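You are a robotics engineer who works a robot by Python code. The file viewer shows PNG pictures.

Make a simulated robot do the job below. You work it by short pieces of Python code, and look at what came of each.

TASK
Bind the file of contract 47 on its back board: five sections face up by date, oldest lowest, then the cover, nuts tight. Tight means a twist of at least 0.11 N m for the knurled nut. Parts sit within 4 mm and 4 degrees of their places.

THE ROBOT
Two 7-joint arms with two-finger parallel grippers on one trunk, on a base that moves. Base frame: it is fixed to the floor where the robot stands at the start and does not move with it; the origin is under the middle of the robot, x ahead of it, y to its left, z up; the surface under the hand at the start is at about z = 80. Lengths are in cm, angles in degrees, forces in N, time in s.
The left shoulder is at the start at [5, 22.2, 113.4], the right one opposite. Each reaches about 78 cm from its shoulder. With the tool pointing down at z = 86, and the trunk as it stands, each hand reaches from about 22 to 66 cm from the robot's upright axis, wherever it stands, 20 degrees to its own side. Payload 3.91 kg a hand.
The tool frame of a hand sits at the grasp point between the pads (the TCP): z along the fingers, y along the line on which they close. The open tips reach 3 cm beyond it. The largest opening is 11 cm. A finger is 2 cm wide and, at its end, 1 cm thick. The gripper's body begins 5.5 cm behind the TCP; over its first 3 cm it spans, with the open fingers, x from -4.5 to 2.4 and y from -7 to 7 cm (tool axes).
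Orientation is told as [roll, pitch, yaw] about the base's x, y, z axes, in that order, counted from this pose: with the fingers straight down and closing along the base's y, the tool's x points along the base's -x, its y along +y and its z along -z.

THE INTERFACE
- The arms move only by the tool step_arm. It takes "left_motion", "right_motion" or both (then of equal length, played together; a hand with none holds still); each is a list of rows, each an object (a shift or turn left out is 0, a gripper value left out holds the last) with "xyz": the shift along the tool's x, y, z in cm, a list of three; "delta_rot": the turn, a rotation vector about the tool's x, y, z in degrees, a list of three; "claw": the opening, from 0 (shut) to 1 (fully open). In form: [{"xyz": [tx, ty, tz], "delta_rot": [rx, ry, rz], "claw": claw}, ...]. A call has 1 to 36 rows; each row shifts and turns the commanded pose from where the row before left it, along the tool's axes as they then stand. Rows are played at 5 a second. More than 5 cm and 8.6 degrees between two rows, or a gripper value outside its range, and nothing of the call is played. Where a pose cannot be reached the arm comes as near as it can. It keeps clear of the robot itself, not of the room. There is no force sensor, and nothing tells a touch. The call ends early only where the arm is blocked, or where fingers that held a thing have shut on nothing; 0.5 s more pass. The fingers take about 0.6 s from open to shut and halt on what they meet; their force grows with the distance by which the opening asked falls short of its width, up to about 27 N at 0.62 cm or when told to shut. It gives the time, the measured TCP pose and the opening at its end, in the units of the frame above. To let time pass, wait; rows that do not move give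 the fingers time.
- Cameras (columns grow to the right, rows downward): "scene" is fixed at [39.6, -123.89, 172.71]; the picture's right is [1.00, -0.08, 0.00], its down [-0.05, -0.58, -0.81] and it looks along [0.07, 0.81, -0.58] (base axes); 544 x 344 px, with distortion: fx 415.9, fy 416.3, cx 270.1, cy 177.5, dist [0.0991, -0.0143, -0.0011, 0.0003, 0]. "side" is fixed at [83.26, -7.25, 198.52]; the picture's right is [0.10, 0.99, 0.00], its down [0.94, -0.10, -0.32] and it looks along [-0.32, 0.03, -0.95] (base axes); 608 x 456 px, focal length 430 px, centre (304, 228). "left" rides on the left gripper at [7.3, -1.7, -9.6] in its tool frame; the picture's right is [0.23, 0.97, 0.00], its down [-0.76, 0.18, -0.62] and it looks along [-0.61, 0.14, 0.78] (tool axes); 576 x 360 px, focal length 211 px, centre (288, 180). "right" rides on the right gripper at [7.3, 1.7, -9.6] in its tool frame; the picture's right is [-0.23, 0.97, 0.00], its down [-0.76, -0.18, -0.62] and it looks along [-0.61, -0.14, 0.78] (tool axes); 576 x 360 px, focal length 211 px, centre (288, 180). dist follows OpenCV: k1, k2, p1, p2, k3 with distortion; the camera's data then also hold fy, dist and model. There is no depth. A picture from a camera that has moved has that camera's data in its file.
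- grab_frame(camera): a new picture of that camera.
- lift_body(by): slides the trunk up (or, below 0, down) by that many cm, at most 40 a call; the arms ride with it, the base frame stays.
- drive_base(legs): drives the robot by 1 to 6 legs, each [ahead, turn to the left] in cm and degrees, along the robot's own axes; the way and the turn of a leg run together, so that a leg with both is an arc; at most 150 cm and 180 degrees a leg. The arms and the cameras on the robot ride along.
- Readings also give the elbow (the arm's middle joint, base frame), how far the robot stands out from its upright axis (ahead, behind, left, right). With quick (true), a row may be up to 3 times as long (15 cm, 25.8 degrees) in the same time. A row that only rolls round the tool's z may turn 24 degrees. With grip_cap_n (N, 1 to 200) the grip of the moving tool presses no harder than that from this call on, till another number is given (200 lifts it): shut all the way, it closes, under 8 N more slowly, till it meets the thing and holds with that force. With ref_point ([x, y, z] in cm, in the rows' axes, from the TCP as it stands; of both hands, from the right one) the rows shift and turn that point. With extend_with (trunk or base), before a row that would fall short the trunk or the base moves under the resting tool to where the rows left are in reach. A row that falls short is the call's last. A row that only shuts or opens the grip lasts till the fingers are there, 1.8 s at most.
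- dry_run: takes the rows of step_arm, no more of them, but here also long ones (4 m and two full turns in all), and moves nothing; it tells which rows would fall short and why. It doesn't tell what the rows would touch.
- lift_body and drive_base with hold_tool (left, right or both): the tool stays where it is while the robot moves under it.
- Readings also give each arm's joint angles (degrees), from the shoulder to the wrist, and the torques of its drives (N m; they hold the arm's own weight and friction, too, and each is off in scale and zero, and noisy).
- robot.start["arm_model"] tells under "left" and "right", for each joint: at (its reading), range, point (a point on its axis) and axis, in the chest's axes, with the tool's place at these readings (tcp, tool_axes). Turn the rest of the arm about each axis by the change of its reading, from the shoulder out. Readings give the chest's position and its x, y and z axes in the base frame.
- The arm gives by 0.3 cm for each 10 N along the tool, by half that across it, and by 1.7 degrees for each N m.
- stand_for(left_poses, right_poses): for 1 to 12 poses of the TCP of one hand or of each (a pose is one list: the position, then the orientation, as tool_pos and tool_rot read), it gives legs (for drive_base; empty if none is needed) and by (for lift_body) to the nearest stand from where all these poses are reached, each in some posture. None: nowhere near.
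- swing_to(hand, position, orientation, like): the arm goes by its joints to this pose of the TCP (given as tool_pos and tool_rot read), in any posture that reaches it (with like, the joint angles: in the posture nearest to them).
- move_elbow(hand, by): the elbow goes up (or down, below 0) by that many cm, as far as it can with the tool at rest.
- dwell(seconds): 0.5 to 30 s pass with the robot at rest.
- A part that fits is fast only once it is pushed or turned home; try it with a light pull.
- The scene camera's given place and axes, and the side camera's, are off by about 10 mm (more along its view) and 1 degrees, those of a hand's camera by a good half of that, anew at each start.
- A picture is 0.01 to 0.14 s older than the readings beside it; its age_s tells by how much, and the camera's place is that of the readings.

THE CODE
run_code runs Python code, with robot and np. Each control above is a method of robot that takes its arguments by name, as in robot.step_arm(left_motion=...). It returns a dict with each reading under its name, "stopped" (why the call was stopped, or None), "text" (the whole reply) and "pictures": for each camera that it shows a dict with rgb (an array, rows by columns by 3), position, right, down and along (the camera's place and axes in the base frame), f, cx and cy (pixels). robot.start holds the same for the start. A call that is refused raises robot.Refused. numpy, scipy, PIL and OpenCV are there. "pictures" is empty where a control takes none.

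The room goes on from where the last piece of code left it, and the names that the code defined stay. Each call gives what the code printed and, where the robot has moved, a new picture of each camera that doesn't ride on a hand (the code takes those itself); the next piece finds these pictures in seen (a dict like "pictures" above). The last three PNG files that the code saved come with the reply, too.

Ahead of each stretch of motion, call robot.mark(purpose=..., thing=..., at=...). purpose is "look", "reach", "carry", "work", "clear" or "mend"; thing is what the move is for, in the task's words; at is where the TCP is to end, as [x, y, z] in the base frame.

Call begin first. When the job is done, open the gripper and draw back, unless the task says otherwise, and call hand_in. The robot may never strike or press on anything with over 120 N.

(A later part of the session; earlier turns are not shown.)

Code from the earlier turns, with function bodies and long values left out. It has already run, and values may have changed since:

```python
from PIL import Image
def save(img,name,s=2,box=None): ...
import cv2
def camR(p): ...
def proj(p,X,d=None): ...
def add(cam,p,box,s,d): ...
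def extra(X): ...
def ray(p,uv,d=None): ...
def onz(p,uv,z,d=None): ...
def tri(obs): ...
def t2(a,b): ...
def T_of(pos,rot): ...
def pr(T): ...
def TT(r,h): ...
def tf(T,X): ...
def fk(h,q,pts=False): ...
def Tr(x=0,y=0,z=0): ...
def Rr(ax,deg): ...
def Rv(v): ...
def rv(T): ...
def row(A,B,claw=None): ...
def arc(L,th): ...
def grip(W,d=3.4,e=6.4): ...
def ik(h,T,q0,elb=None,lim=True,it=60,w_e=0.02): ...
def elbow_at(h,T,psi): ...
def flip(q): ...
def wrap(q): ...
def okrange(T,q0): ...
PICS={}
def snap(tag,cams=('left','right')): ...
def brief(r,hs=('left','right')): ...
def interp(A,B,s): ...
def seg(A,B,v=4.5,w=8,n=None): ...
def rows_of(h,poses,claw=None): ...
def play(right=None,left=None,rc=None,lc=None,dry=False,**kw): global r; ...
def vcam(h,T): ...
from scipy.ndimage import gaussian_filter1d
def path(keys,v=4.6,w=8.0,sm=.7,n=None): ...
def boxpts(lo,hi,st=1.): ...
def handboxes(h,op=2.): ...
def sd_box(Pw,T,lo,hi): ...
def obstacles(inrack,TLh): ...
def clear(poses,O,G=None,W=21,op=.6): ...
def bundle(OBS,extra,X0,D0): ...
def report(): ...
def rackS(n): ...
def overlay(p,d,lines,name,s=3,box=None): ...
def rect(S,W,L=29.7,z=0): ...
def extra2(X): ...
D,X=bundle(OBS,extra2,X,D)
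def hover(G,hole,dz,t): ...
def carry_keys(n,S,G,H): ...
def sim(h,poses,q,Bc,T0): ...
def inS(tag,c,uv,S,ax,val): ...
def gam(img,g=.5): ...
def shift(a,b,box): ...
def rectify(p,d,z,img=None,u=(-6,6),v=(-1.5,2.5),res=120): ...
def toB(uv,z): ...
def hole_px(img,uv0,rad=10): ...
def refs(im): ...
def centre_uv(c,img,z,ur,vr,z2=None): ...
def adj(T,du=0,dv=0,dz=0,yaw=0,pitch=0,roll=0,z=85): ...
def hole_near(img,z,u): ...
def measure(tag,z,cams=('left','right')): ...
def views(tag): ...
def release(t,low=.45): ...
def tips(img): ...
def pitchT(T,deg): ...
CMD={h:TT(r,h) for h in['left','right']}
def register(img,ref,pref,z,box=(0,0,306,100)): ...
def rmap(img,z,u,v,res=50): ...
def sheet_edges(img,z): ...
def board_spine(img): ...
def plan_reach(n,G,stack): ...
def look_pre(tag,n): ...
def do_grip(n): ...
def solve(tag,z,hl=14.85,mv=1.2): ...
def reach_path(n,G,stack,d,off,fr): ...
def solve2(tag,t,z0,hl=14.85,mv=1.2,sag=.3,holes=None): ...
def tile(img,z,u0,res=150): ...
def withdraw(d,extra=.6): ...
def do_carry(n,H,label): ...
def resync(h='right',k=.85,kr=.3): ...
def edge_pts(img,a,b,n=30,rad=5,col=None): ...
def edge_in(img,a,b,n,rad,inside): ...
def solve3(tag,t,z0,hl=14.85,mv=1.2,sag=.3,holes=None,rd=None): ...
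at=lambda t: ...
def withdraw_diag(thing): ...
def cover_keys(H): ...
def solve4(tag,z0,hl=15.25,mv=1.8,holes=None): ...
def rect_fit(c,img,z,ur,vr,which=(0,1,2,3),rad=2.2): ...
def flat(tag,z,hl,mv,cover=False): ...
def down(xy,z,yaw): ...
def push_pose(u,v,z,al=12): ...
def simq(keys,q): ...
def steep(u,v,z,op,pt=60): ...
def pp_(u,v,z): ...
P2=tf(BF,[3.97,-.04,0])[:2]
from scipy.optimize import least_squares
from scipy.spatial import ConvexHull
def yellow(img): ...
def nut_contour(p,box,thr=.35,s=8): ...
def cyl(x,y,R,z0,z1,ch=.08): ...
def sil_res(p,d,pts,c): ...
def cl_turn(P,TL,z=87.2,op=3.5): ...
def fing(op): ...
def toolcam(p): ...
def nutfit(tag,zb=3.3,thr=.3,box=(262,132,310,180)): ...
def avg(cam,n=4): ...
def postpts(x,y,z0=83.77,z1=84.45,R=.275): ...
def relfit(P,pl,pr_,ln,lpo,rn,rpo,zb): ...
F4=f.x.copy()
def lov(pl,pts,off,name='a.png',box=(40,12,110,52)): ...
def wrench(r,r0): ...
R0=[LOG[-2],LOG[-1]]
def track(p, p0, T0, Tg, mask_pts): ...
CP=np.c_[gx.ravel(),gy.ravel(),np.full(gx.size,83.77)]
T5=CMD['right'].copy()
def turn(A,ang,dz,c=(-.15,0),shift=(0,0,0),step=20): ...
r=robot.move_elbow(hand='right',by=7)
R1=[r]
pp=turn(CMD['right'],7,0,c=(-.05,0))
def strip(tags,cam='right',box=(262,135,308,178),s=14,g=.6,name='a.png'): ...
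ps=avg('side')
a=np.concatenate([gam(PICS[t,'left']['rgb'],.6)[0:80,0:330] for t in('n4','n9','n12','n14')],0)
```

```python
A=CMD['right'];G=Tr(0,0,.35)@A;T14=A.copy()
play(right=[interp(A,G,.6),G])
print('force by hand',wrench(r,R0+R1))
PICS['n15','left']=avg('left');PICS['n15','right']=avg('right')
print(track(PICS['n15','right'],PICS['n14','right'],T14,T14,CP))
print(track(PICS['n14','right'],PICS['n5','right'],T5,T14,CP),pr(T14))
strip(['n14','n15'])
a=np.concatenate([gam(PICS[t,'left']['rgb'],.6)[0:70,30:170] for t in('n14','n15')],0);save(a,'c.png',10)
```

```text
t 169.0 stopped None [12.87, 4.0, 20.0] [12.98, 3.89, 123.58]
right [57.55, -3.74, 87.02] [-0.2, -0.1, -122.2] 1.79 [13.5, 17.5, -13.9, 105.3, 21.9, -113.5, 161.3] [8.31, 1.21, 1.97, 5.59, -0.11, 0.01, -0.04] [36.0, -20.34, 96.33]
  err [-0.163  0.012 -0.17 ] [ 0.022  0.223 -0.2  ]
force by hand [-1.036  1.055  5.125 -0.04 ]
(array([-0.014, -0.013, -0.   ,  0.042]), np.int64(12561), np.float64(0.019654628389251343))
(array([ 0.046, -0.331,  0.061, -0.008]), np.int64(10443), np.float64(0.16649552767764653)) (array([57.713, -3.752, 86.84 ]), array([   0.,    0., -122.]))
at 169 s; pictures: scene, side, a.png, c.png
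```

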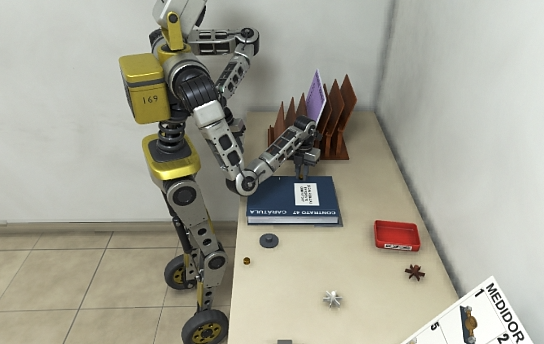

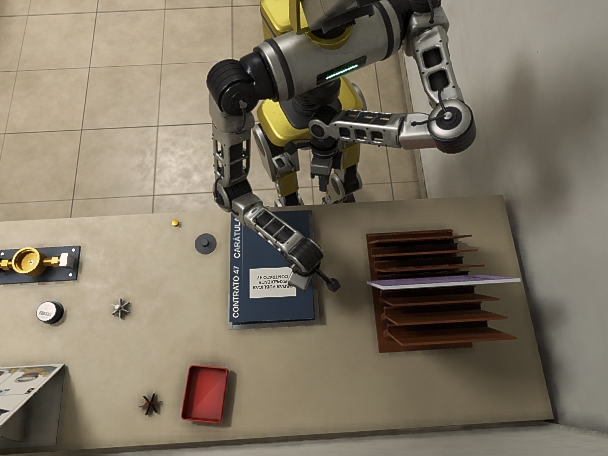

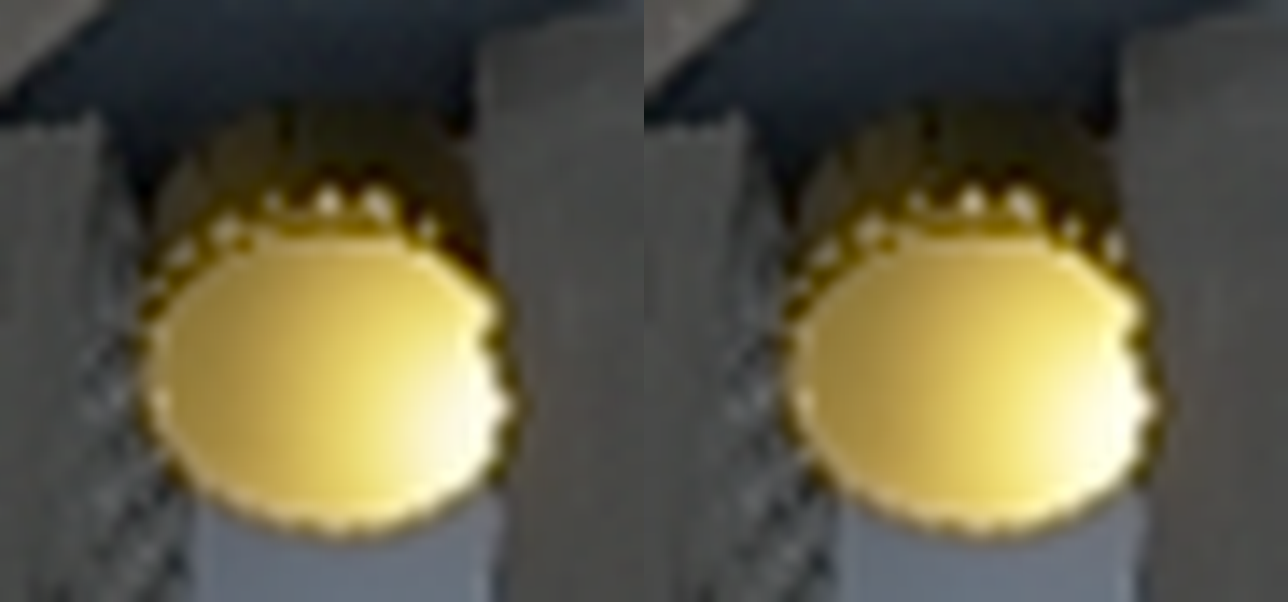

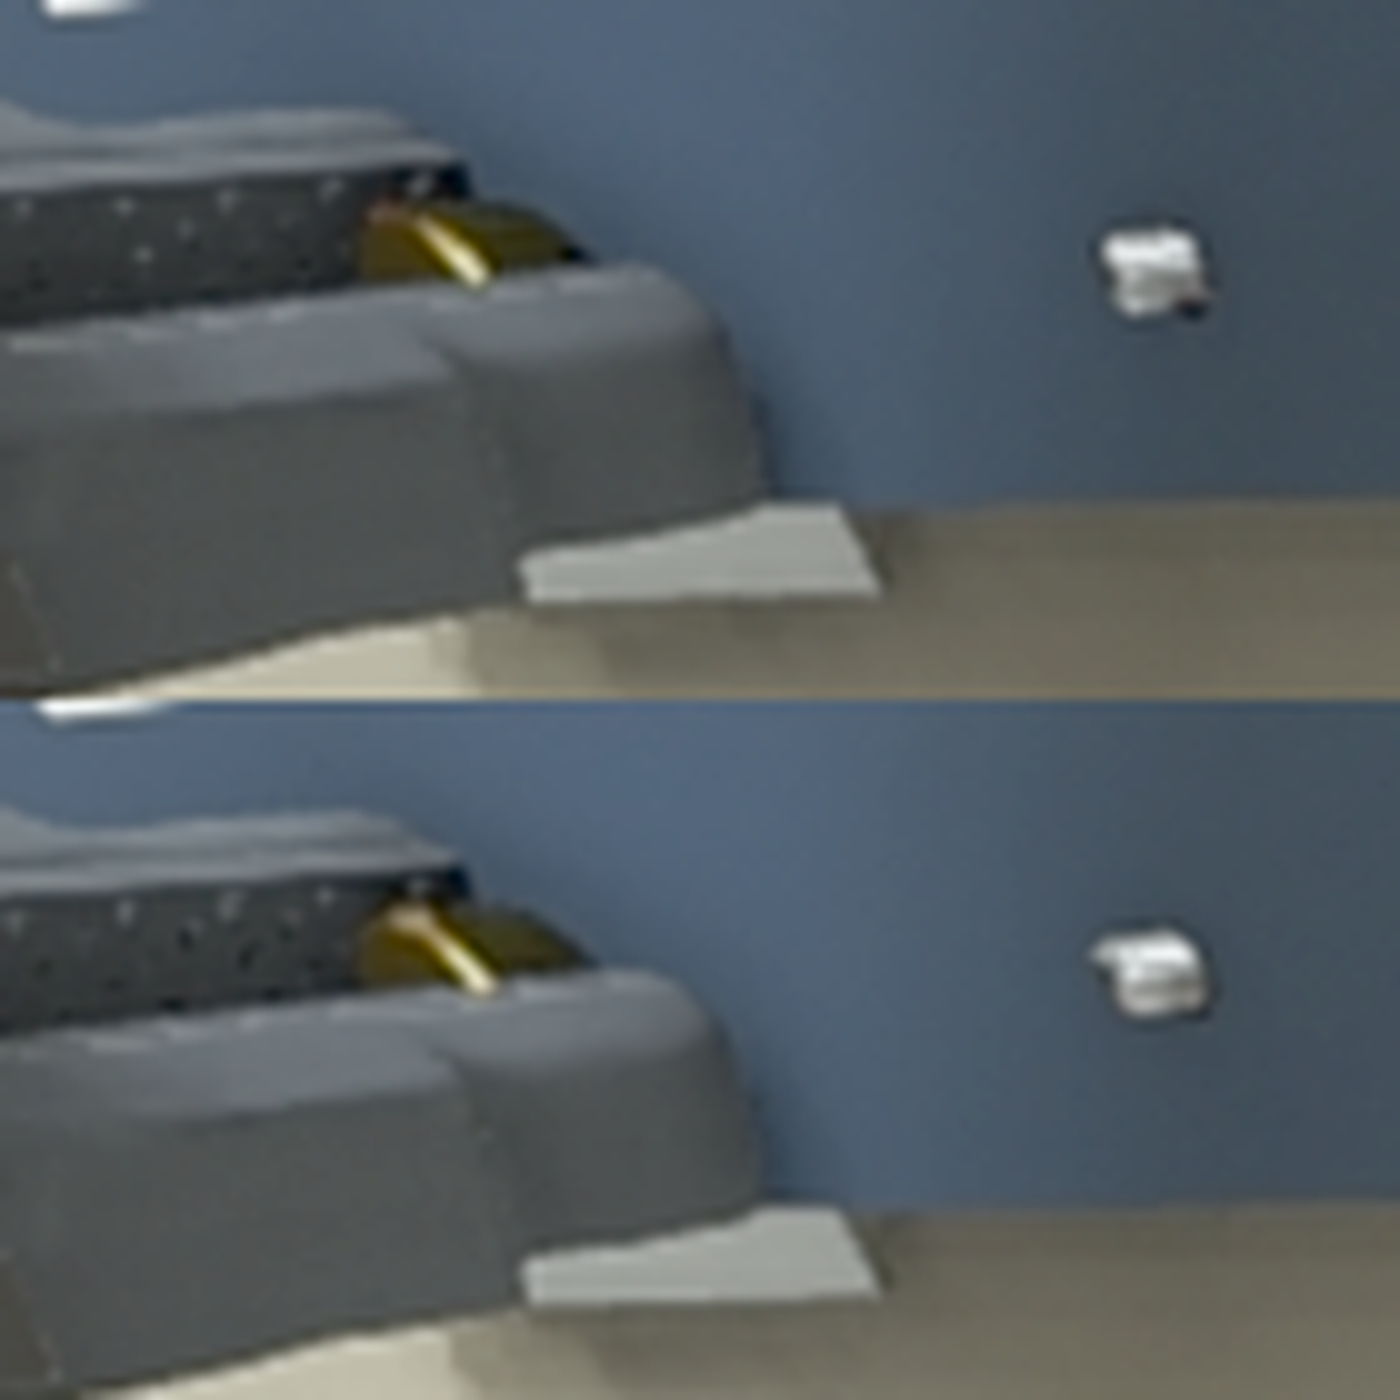

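```python
A=CMD['right'];A2=A.copy();A2[:3,3]=[57.68,-3.79,87.25]
pp=[A]+turn(A2,-337,0,c=(0,0),step=23)
play(right=pp,rc=[3.1/11]*len(pp))
R1+=[r]
PICS['n16','left']=avg('left');PICS['n16','right']=avg('right');PICS['n16','side']=avg('side')
A=CMD['right']
pp=[A]+turn(A,70,.02,c=(-.02,0))
play(right=pp,rc=[0]*len(pp))
print('force by hand',wrench(r,R0+R1))
PICS['n17','left']=avg('left');PICS['n17','right']=avg('right');PICS['n17','side']=avg('side')
for t in('n16','n17'):print(rect_fit('side',PICS[t,'side']['rgb'],83.77,(-15.45,15.1),(-20.45,1.75),(1,2,3)))
strip(['n10','n16','n17'])
strip(['n10','n16','n17'],'left',(55,15,105,52),12,.5,'b.png')
```

```text
t 173.1 stopped None [12.87, 4.0, 20.0] [12.98, 3.9, 123.62]
right [57.63, -3.8, 87.37] [0.2, 0.0, -145.0] 3.08 [48.9, 50.9, -71.6, 105.9, 61.8, -83.1, -142.4] [8.74, 2.09, 5.08, 2.13, -0.01, -0.05, -0.12] [47.2, -30.35, 110.54]
  err [-0.05 -0.01  0.12] [-0.164 -0.115 -0.   ]
t 175.0 stopped None [12.87, 4.0, 20.0] [12.97, 3.93, 123.56]
right [57.65, -3.68, 87.29] [0.0, -0.1, 145.0] 1.79 [42.8, 49.3, -63.5, 105.9, 59.1, -86.8, -74.5] [6.76, 4.38, 4.54, 2.13, -0.16, -0.54, -0.01] [46.55, -30.4, 108.87]
  err [-0.03   0.133  0.06 ] [ 0.057  0.082 -0.   ]
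force by hand [-0.23  -2.655 -1.194  0.044]
[ 15.269  -0.669 -20.468  -1.384   1.695  -1.483]
[ 15.285  -0.712 -20.502  -1.066   1.733  -0.106]
at 175 s; pictures: scene, side, a.png, b.png
```

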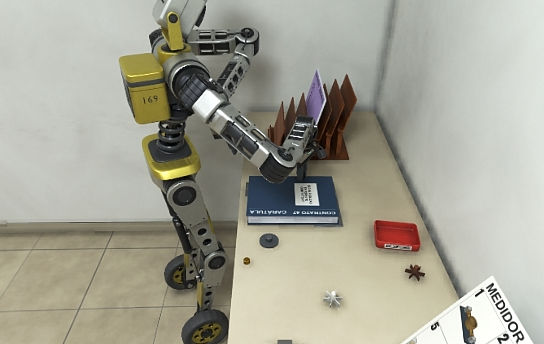

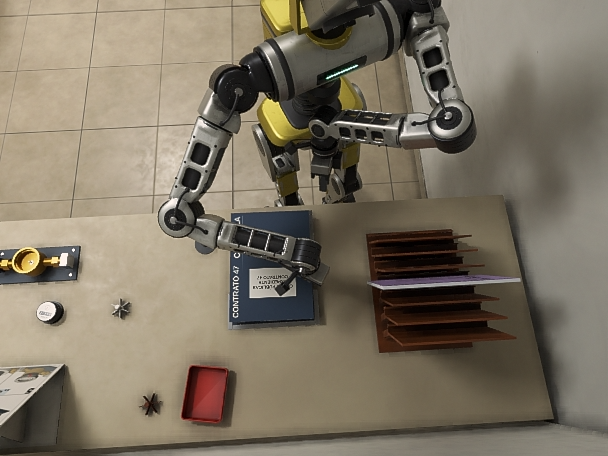

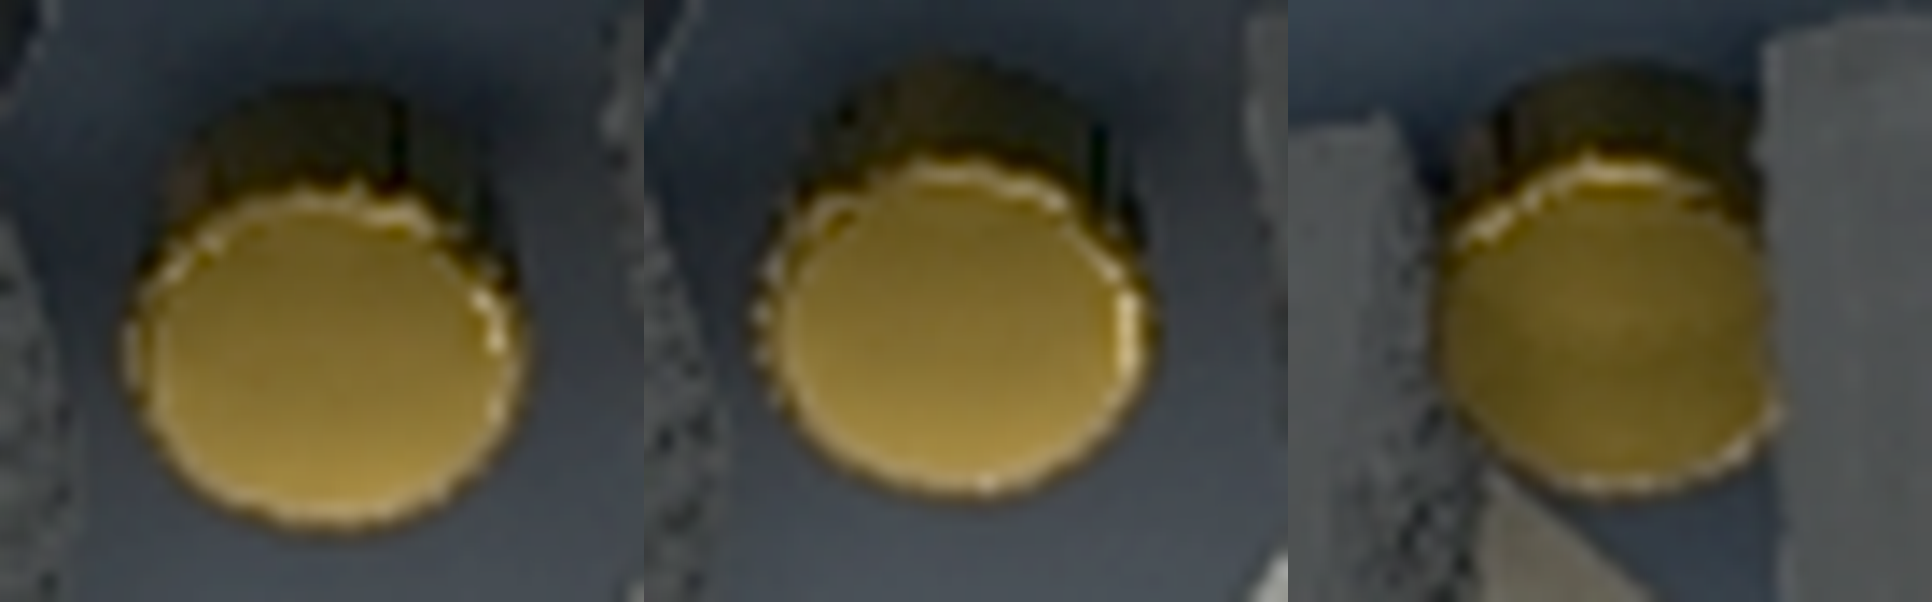

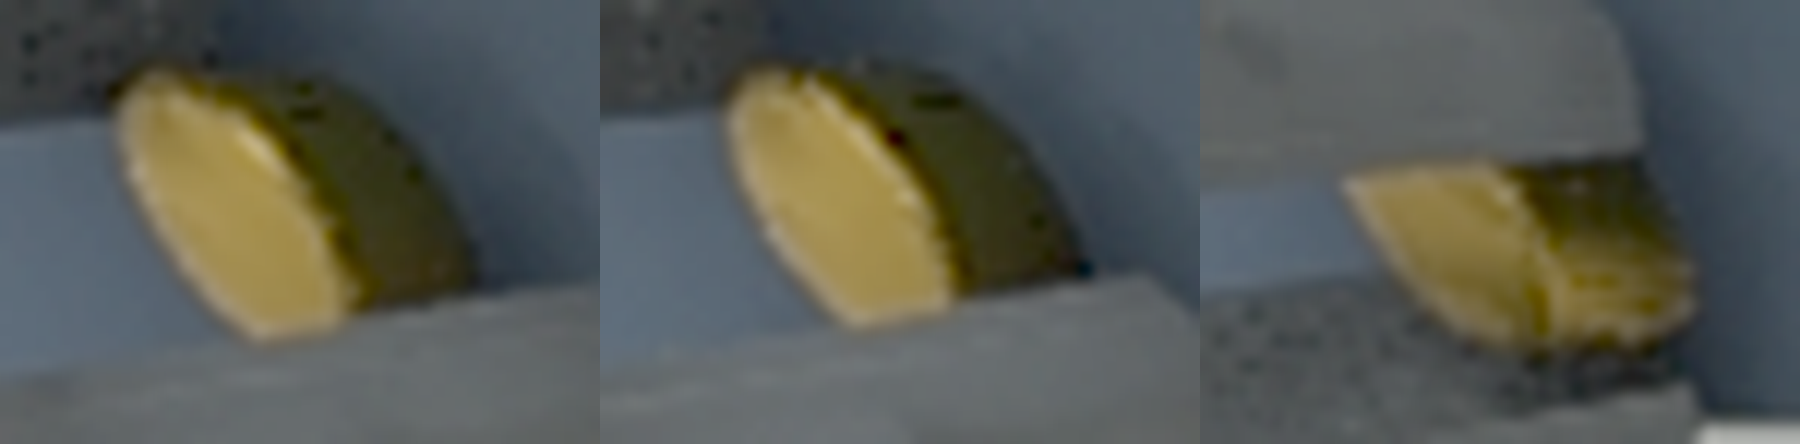

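```python
from scipy.ndimage import map_coordinates as mc
def nutxy(tag,zb):
    pc=toolcam(PICS[tag,'right']);c=nut_contour(pc,(262,132,310,180),.2);c=c[(c[:,0]<293)&(c[:,1]>c[:,1].max()-16)]
    f=least_squares(lambda v:sil_res(pc,D['right'],cyl(v[0],v[1],1.01,zb-1.17,zb),c),[0,0],loss='soft_l1',f_scale=.3);return f.x
def ribs(tag,zb=3.3,Ns=(24,),xy=None):
    pc=toolcam(PICS[tag,'right']);x,y=nutxy(tag,zb) if xy is None else xy
    g=np.log(pc['rgb'].astype(float)@[.3,.59,.11]+8)
    a=np.radians(np.arange(-35,66,1.));out=[]
    for hs in(np.arange(.25,.9,.08),np.array([1.05,1.1])):
        s=np.mean([mc(g,(proj(pc,np.c_[x+np.cos(a),y+np.sin(a),0*a+zb-h],D['right'])-.5).T[::-1],order=3) for h in hs],0)
        s=(s-gaussian_filter1d(s,7,mode='nearest'))*np.hanning(len(s))
        for N in Ns:
            z=(s*np.exp(1j*N*(a-np.radians(15)))).sum();out+=[(round(abs(z),2),round(np.degrees(np.angle(z))/N,1))]
    return np.round([x,y],2),[(float(u),float(v)) for u,v in out]
print(ribs('n9',Ns=(18,20,22,24,26,28)))
for t,zb in [('n3',3.3),('n4',3.3),('n5',3.3),('n6',3.3),('n7',3.3),('n8',3.3),('n9',3.3),('n10',3.3),('n11',3.3),('n12',3.3),('n13',3.3),('n14',3.3),('n15',3.3),('n16',3.6),('n17',3.6)]:print(t,ribs(t,zb))
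```

```text
(array([-0.37, -0.14]), [(1.16, -0.4), (1.46, 0.8), (1.23, 1.5), (0.41, 1.0), (0.79, -4.0), (1.45, -3.9), (3.56, 0.2), (6.63, 1.1), (9.67, 1.5), (10.72, 1.8), (9.22, 2.1), (6.46, 2.4)])
n3 (array([-0.39,  0.02]), [(0.24, 1.3), (1.01, 2.2)])
n4 (array([-0.39,  0.02]), [(0.75, 0.1), (1.94, 5.0)])
n5 (array([-0.42,  0.01]), [(0.99, -0.0), (1.67, 4.4)])
n6 (array([-0.44,  0.  ]), [(0.37, 0.0), (0.88, 5.7)])
n7 (array([-0.47,  0.03]), [(0.72, -2.3), (1.5, -5.6)])
n8 (array([-0.39, -0.02]), [(1.06, 6.3), (1.25, -3.5)])
n9 (array([-0.37, -0.14]), [(0.41, 1.0), (10.72, 1.8)])
n10 (array([-0.46, -0.07]), [(1.26, -4.3), (0.98, -0.2)])
n11 (array([-0.54, -0.05]), [(0.45, 5.6), (2.85, 0.3)])
n12 (array([-0.46, -0.04]), [(0.09, -2.7), (4.05, -3.3)])
n13 (array([-0.4 , -0.14]), [(0.88, 1.6), (12.38, 5.9)])
n14 (array([-0.46, -0.07]), [(1.12, 1.5), (8.79, 1.5)])
n15 (array([-0.46, -0.07]), [(1.27, 0.6), (8.24, 1.3)])
n16 (array([-0.43, -0.15]), [(0.72, 7.2), (0.52, 0.4)])
n17 (array([-0.44, -0.  ]), [(0.56, 0.9), (1.45, 7.2)])
at 175 s; pictures: none, as the robot has not moved
```

```python
for i,ang in enumerate((80,80,80)):
    w_=wrench(r,R0+R1);sh_=np.clip(-w_[:2]*.012,-.05,.05)
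    pp=turn(CMD['right'],ang,ang/3600,c=(-.03,0),shift=(*sh_,0))
    play(right=pp)
    w_=wrench(r,R0+R1);print('force by hand',w_)
    t='n18%d'%i
    for c in('left','right','side'):PICS[t,c]=avg(c)
    if w_[3]>.15:break
print(rect_fit('side',PICS[t,'side']['rgb'],83.77,(-15.45,15.1),(-20.45,1.75),(1,2,3)))
tg=['n18%d'%k for k in range(i+1)]
strip(tg)
strip(tg,'left',(55,15,105,52),12,.5,'b.png')
```

```text
t 176.3 stopped None [12.88, 4.0, 20.0] [12.82, 4.02, 123.57]
right [57.66, -3.68, 87.27] [-0.1, -0.1, 65.1] 1.79 [33.7, 45.3, -51.1, 106.0, 53.5, -93.0, 1.3] [5.97, 3.2, 3.42, 3.14, 0.3, -0.36, -0.03] [44.43, -29.65, 105.79]
  err [0.014 0.111 0.062] [ 0.048 -0.133  0.1  ]
force by hand [-2.363 -0.881 -2.132 -0.003]
t 177.6 stopped None [12.87, 4.0, 20.0] [12.79, 4.0, 123.58]
right [57.67, -3.69, 87.25] [-0.2, 0.0, -14.9] 1.79 [24.6, 38.1, -37.3, 105.7, 45.2, -100.9, 74.7] [5.57, 2.11, 2.84, 2.94, 0.6, -0.14, -0.02] [41.77, -27.48, 102.18]
  err [0.012 0.056 0.064] [-0.193  0.052  0.1  ]
force by hand [-3.148  0.963 -3.698  0.016]
t 178.9 stopped None [12.87, 4.0, 20.0] [12.78, 4.0, 123.57]
right [57.63, -3.82, 87.32] [-0.1, -0.2, -95.1] 1.79 [15.7, 23.9, -19.9, 105.6, 29.3, -111.0, 141.0] [5.22, 1.32, 2.18, 3.53, 0.14, 0.2, 0.06] [37.85, -22.72, 97.77]
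  err [-0.097 -0.085  0.157] [-0.19   0.117 -0.1  ]
force by hand [-1.129  2.115 -3.359  0.082]
[ 15.275  -0.66  -20.497  -0.236   1.833   2.231]
at 179 s; pictures: scene, side, a.png, b.png
```

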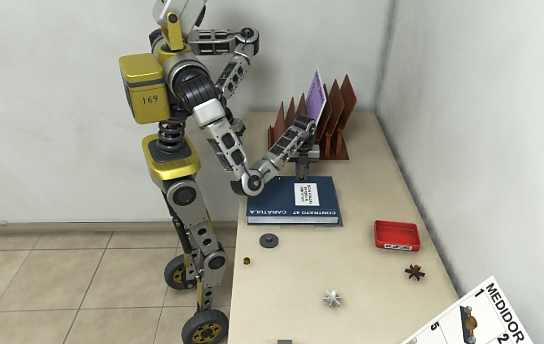

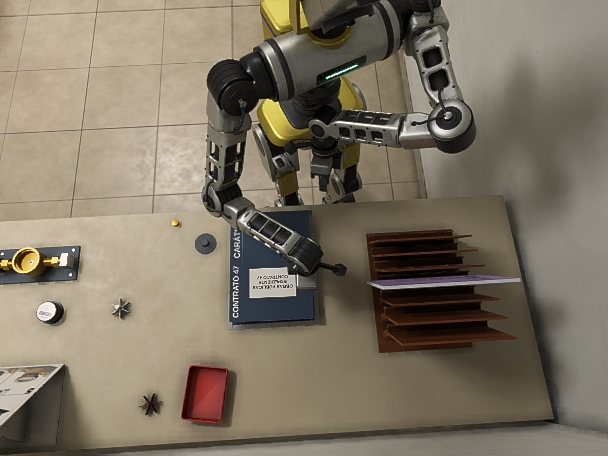

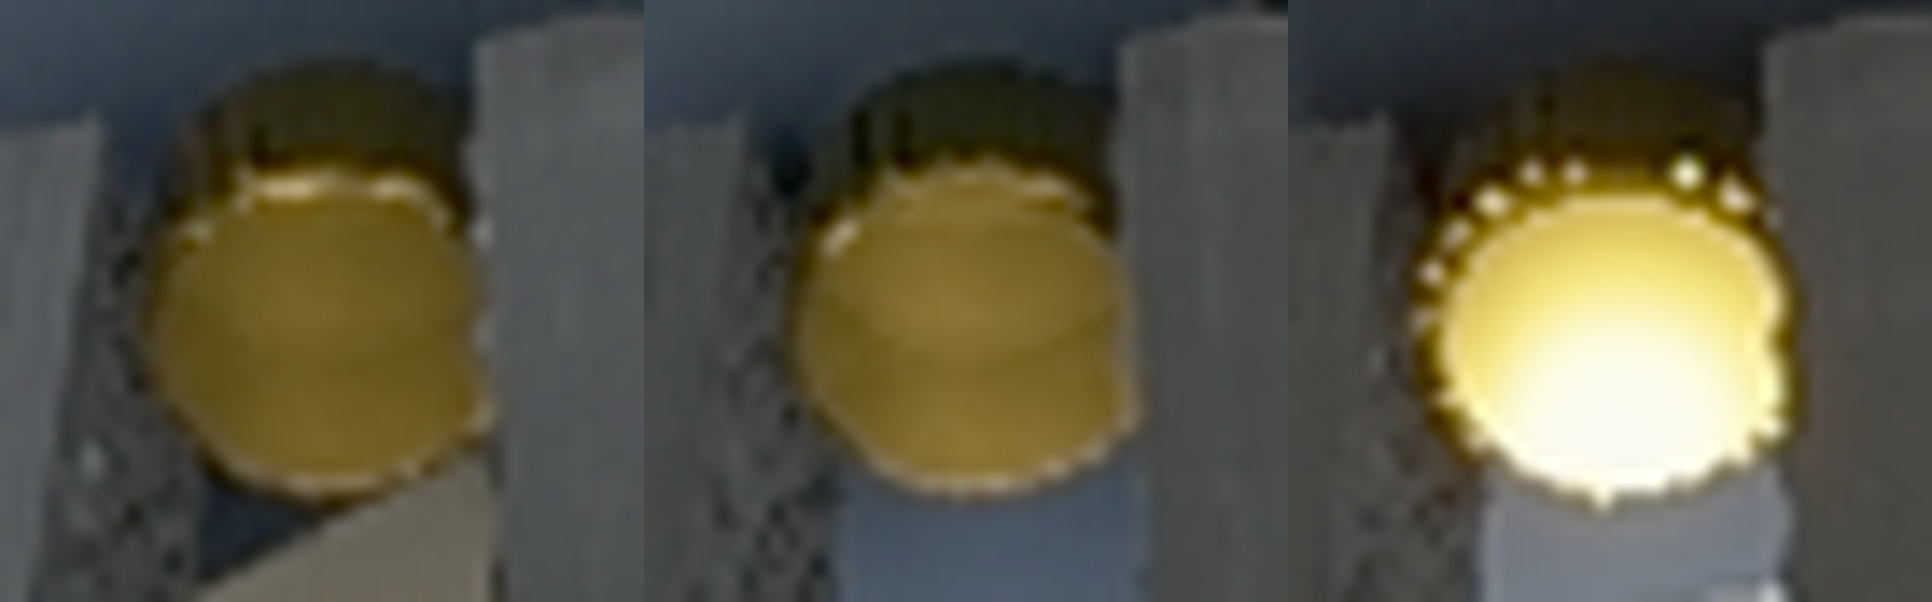

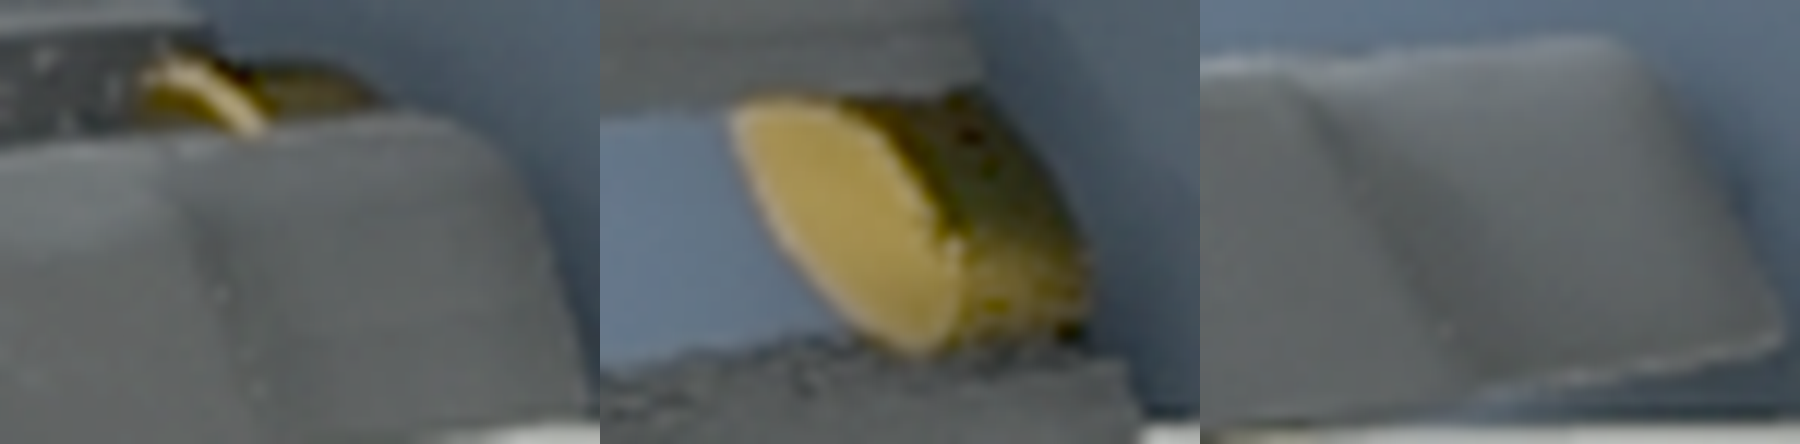

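```python
pp=turn(CMD['right'],22.5,0,c=(-.03,0),step=23)
play(right=pp)
print('force by hand',wrench(r,R0+R1))
for c in('left','right','side'):PICS['n19',c]=avg(c)
strip(['n182','n19'],s=20)
for t in('n17','n180','n181','n182','n19'):print(t,ribs(t,3.6,xy=(-.45,-.02)))
```

```text
t 179.7 stopped None [12.87, 4.0, 20.0] [12.77, 3.83, 123.63]
right [57.63, -3.82, 87.31] [-0.1, -0.2, -117.4] 1.79 [14.1, 19.4, -15.4, 105.5, 24.0, -113.1, 158.5] [5.66, 1.14, 2.08, 3.92, -0.08, 0.58, 0.01] [36.69, -20.91, 96.7]
  err [-0.108 -0.082  0.147] [-0.131  0.181  0.1  ]
force by hand [ 0.864  2.665 -2.754  0.034]
n17 (array([-0.45, -0.02]), [(0.52, 2.1), (0.84, 7.4)])
n180 (array([-0.45, -0.02]), [(0.89, 0.9), (1.3, 1.6)])
n181 (array([-0.45, -0.02]), [(1.24, 1.2), (0.78, 5.3)])
n182 (array([-0.45, -0.02]), [(1.54, 3.3), (5.48, 3.0)])
n19 (array([-0.45, -0.02]), [(0.89, 3.4), (5.68, 2.3)])
at 180 s; pictures: scene, side, a.png
```

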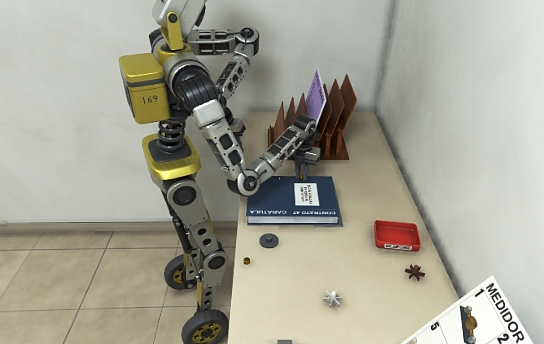

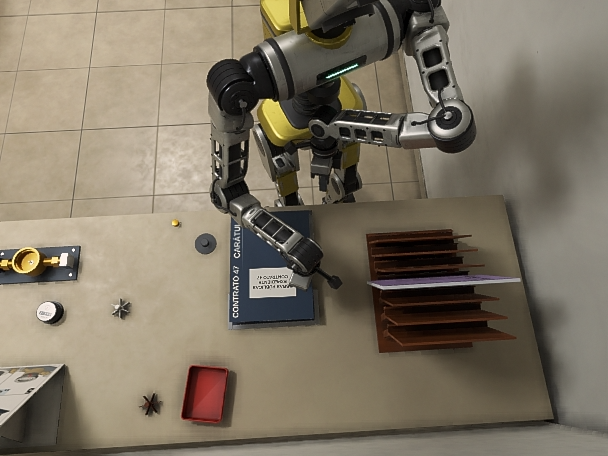

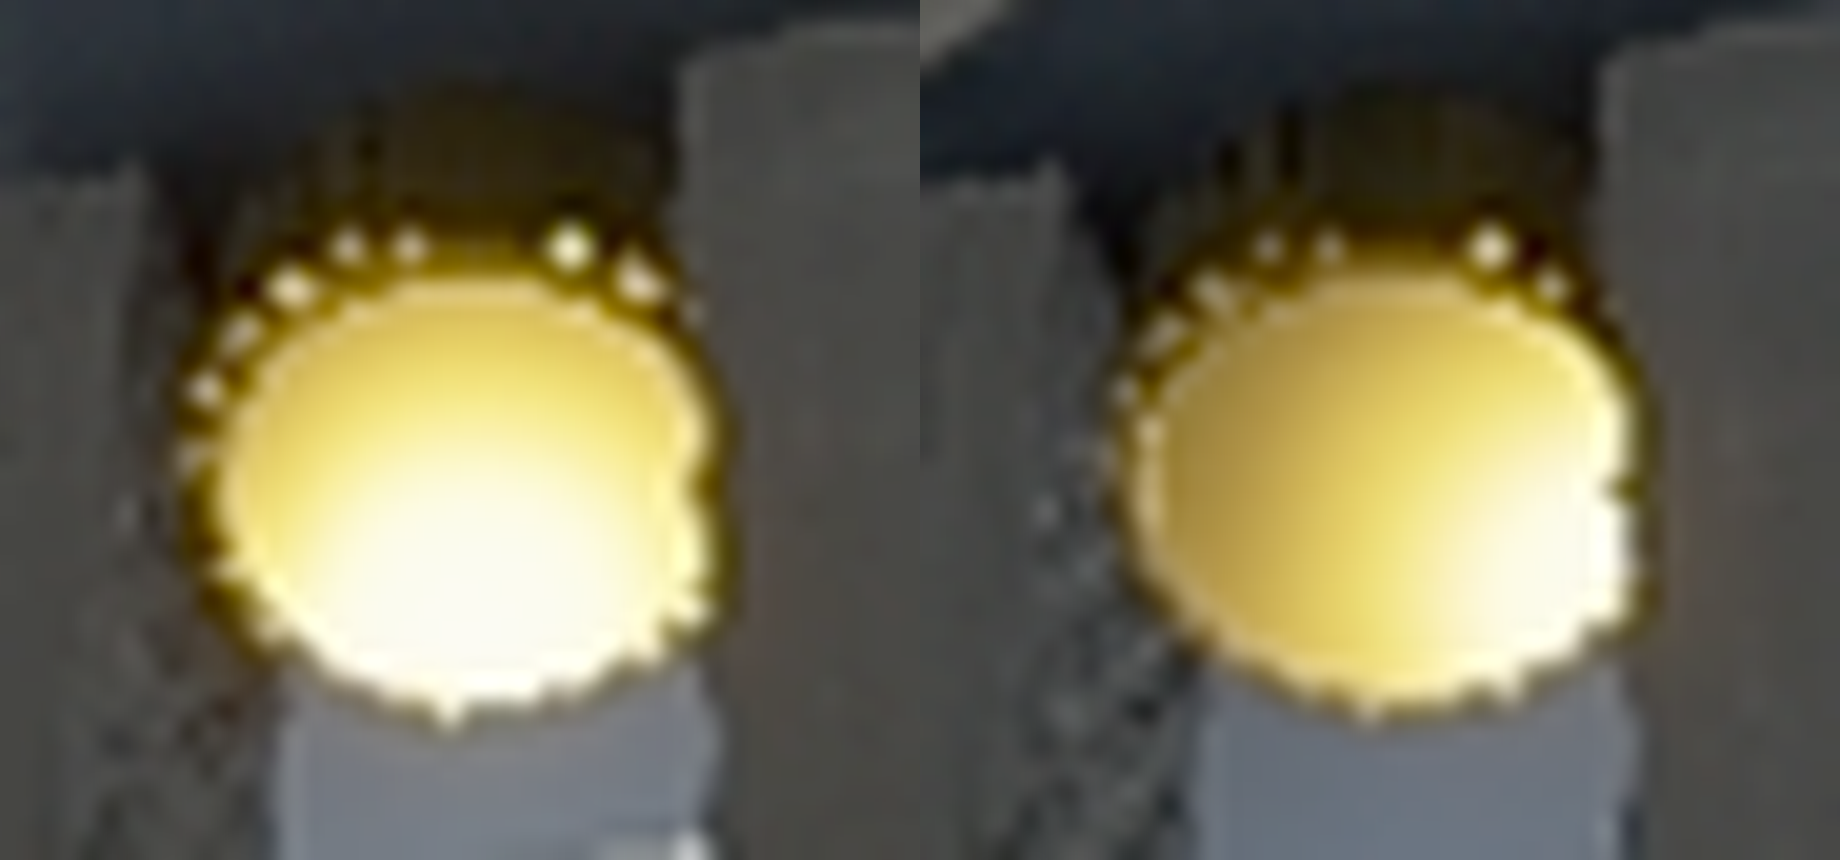

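```python
def shift_of(tag,ref,box,cam='left'):
    g0=cv2.GaussianBlur(np.log(PICS[ref,cam]['rgb'].mean(2).astype(np.float32)+10),(0,0),.7);g1=cv2.GaussianBlur(np.log(PICS[tag,cam]['rgb'].mean(2).astype(np.float32)+10),(0,0),.7)
    yy,xx=np.mgrid[box[1]:box[3],box[0]:box[2]];a=g0[yy,xx].ravel()
    f=least_squares(lambda v:mc(g1,[yy.ravel()+v[1],xx.ravel()+v[0]],order=3,mode='nearest')-a*v[2]-v[3],[0,0,1,0],loss='soft_l1',f_scale=.05);return f.x[:2]
pl0=PICS['n4','left']
def nut_z(tag,P=P2,box=(58,16,102,50)):
    img=PICS[tag,'left']['rgb'].astype(float)
    H=proj(pl0,cyl(*P,1,83.9,85.1),D['left'])-F4[3:5];H=H[ConvexHull(H).vertices]
    out=[]
    y0=int(H[:,1].min())+4;y1=int(H[:,1].max())-3
    yl=(img[...,0]-img[...,2])
    for v in range(y0,y1):
        xs=[a[0]+(b[0]-a[0])*(v+.5-a[1])/(b[1]-a[1]) for a,b in zip(H,np.roll(H,1,0)) if (a[1]-v-.5)*(b[1]-v-.5)<0]
        x0=int(min(xs));row_=yl[v,x0-5:x0+6]
        if row_[:2].mean()<-14 and row_[-2:].mean()>25:
            lo,hi=row_[:2].mean(),row_[-2:].mean();e=x0-5+(1-(row_-lo)/(hi-lo)).sum();out.append((v,e-min(xs)))
    return np.array(out)
k=(proj(pl0,np.array([[*P2,85.],[*P2,84.]]),D['left']));print('px/cm',k[1]-k[0],proj(pl0,np.array([*P2,85.])+[1,0,0],D['left'])-k[0])
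for t,a in [('n6',0),('n7',80),('n8',200),('n10',330),('n12',550),('n16',667),('n17',737),('n181',897)]:
    e=nut_z(t);s1=shift_of(t,'n6',(135,20,156,36));s2=shift_of(t,'n6',(100,54,125,66));s3=shift_of(t,'n6',(200,52,300,62))
    print(t,a,len(e),e[[0,-1],0],e[:,1].mean().round(2),'post',s1,'frame',s2,s3,'rel',(e[:,1].mean()-(s1[0]-.55*s1[1])).round(2))
```

```text
px/cm [10.038 -1.153] [-6.267  1.254]
n6 0 4 [33. 36.] -0.72 post [0. 0.] frame [0. 0.] [0. 0.] rel -0.72
n7 80 3 [33. 35.] -0.12 post [-0.002 -0.436] frame [-0.001 -0.151] [ 0.004 -0.117] rel -0.36
n8 200 16 [26. 41.] -0.28 post [-0.009 -0.049] frame [ 0.002 -0.193] [0.    0.019] rel -0.3
n10 330 17 [26. 42.] -0.25 post [-0.041 -0.487] frame [0.004 4.164] [ 0.    -0.138] rel -0.48
n12 550 19 [24. 42.] 0.47 post [ 0.    -0.031] frame [ 0.   -0.04] [0.    0.002] rel 0.45
n16 667 17 [25. 41.] 0.5 post [-0.047 -0.646] frame [0.002 0.127] [ 0.001 -0.563] rel 0.19
n17 737 7 [31. 37.] 0.64 post [0. 0.] frame [-0.    -0.069] [-0.001 -0.126] rel 0.64
n181 897 19 [24. 42.] 1.06 post [-0.013 -0.797] frame [-0.     0.055] [0.003 0.147] rel 0.64
at 180 s; pictures: none, as the robot has not moved
```

```python
A=CMD['right'];A2=A.copy();A2[:3,3]=[57.69,-3.79,87.2]
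pp=[A]+turn(A2,-342.5,0,c=(0,0),step=23)
play(right=pp,rc=[3.1/11]*len(pp))
R1+=[r]
for c in('left','right'):PICS['n20',c]=avg(c)
for i,ang in enumerate((112.5,112.5,97.5)):
    w_=wrench(r,R0+R1);sh_=np.clip(-w_[:2]*.01,-.05,.05)*(i>0)
    pp=[CMD['right']]*(i==0)+turn(CMD['right'],ang,ang/4500,c=(-.02,0),shift=(*sh_,0))
    play(right=pp,rc=[0]*len(pp))
    w_=wrench(r,R0+R1);print('force by hand',w_)
    t='n21%d'%i
    for c in('left','right','side'):PICS[t,c]=avg(c)
    print(ribs(t,3.6,xy=(-.45,-.02)))
    if w_[3]>.15:break
tg=['n21%d'%k for k in range(i+1)]
for t in['n20']+tg:
    e=nut_z(t)
    if len(e):print(t,len(e),e[:,1].mean())
strip(tg)
strip(['n20']+tg[:2],'left',(55,15,105,52),12,.5,'b.png')
```

```text
t 183.9 stopped None [12.87, 4.0, 20.0] [12.9, 3.99, 123.6]
right [57.66, -3.87, 87.28] [-0.2, 0.0, -134.5] 3.1 [50.0, 51.3, -73.2, 105.7, 62.6, -81.8, -152.6] [8.02, 3.17, 5.65, 2.54, 0.16, 0.03, -0.05] [47.48, -30.48, 111.16]
  err [-0.03 -0.08  0.08] [0.141 0.142 0.5  ]
t 186.1 stopped None [12.88, 4.01, 20.0] [12.92, 4.02, 123.59]
right [57.71, -3.74, 87.2] [-0.2, -0.3, 112.5] 1.76 [39.1, 48.2, -58.8, 105.9, 57.1, -88.6, -43.6] [7.17, 4.25, 4.8, 2.26, 0.0, -0.63, 0.02] [45.48, -30.1, 107.9]
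  err [0.026 0.083 0.025] [ 0.354 -0.07  -0.001]
force by hand [-0.959 -2.825  0.136  0.075]
(array([-0.45, -0.02]), [(0.41, -0.9), (2.43, 0.9)])
t 188.3 stopped None [12.87, 4.0, 20.0] [12.92, 3.99, 123.57]
right [57.72, -3.74, 87.18] [0.0, 0.0, 0.2] 1.76 [26.6, 40.2, -40.7, 105.7, 47.5, -98.7, 61.3] [8.46, 3.26, 4.9, 4.41, 0.09, -0.02, -0.16] [42.87, -28.33, 103.26]
  err [0.055 0.036 0.03 ] [0.  0.  0.2]
force by hand [-0.778  0.126  3.521 -0.141]
(array([-0.45, -0.02]), [(0.68, -3.1), (3.59, 1.4)])
t 189.9 stopped None [12.87, 4.0, 20.0] [12.94, 3.99, 123.55]
right [57.71, -3.75, 87.16] [-0.2, -0.1, -97.7] 1.76 [16.8, 27.2, -23.0, 105.8, 33.1, -108.9, 146.7] [8.02, 2.23, 3.72, 4.12, 0.0, -0.21, 0.03] [38.66, -23.96, 98.33]
  err [0.014 0.007 0.032] [-0.073  0.211 -0.2  ]
force by hand [-1.413 -0.089  2.528  0.052]
(array([-0.45, -0.02]), [(1.64, -0.5), (11.58, 1.5)])
n20 8 1.2271372157737162
n211 19 1.6289199317867191
at 190 s; pictures: scene, side, a.png, b.png
```

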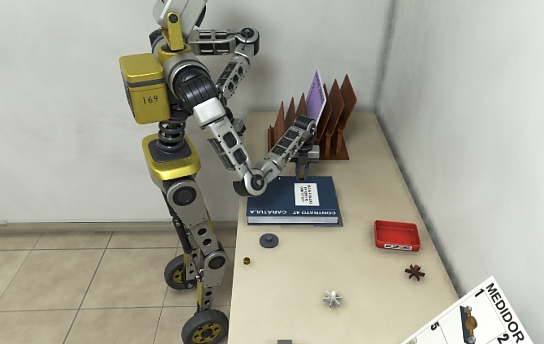

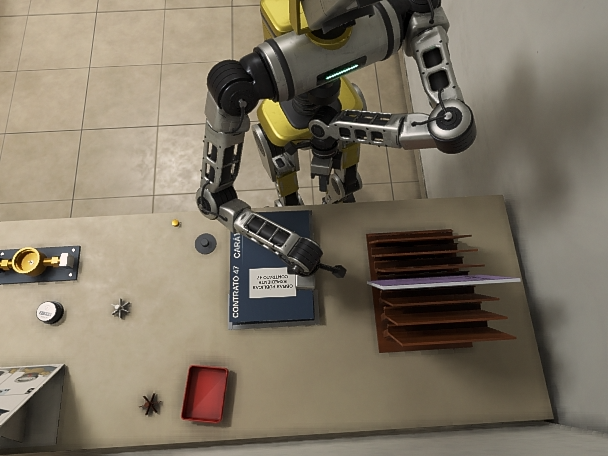

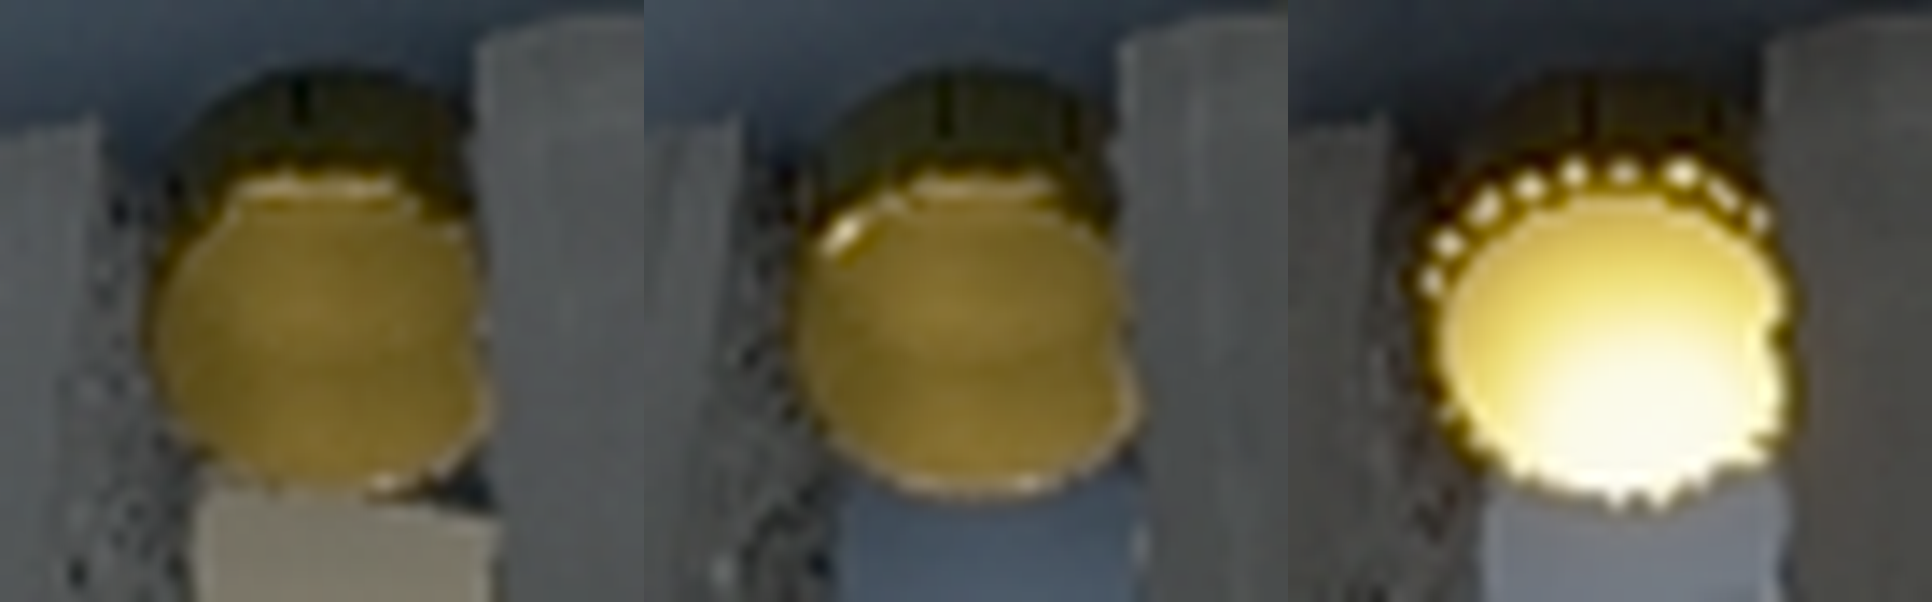

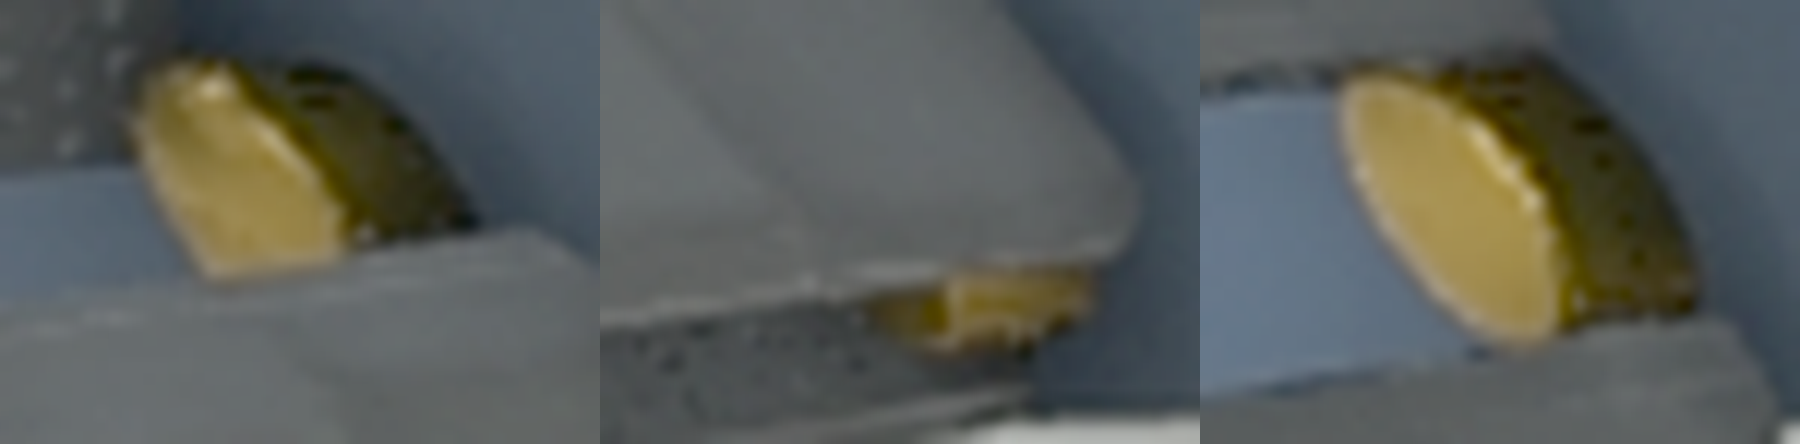

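```python
def stroke(tag,parts,zb=3.6,first=True,c=(-.02,0)):
    global r
    tg=[];ph=None
    for i,ang in enumerate(parts):
        w_=wrench(r,R0+R1);g=(i==0 and first);sh_=np.clip(-w_[:3]*[.01,.01,.012],-.05,.05)*(not g)
        pp=[CMD['right']]*g+turn(CMD['right'],ang,ang/4500,c=c,shift=sh_,step=23)
        play(right=pp,rc=[0]*len(pp))
        w_=wrench(r,R0+R1);print('force by hand',w_)
        t=tag+str(i);tg.append(t)
        for cm in('left','right','side'):PICS[t,cm]=avg(cm)
        rb=ribs(t,zb,xy=(-.45,-.02))[1];print('ribs',rb)
        if w_[3]>.15:break
    return tg
A=CMD['right'];A2=A.copy();A2[:3,3]=[57.70,-3.78,87.15]
pp=[A]+turn(A2,-322.5,0,c=(0,0),step=23.5)
play(right=pp,rc=[3.1/11]*len(pp))
R1+=[r]
for c in('left','right'):PICS['n22',c]=avg(c)
tg=stroke('n23',(112.5,112.5))
for t in['n22']+tg:
    e=nut_z(t)
    if len(e):print(t,len(e),e[:,1].mean())
strip(tg)
strip(['n22']+tg[:2],'left',(55,15,105,52),12,.5,'b.png')
```

```text
t 194.6 stopped None [12.87, 4.0, 20.0] [12.9, 3.99, 123.56]
right [57.52, -3.87, 87.22] [0.1, -0.1, -135.0] 3.2 [51.3, 51.4, -74.9, 106.0, 62.9, -81.5, -151.5] [8.38, 2.48, 5.0, 2.45, -0.03, 0.1, -0.06] [47.74, -30.54, 111.34]
  err [-0.18 -0.09  0.07] [-0.141 -0.     0.   ]
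t 196.7 stopped None [12.87, 4.0, 20.0] [12.99, 3.97, 123.56]
right [57.6, -3.74, 87.16] [-0.1, -0.1, 112.8] 1.74 [41.1, 48.6, -61.3, 105.8, 58.1, -87.8, -43.0] [8.74, 3.49, 6.42, 1.71, -0.56, 0.08, 0.18] [46.0, -30.07, 108.09]
  err [-0.094  0.073  0.035] [ 0.131 -0.054  0.3  ]
force by hand [ 2.709 -0.693  0.476  0.248]
ribs [(0.57, 7.5), (1.69, -2.6)]
n22 9 1.8794063353628288
at 197 s; pictures: scene, side, a.png, b.png
```

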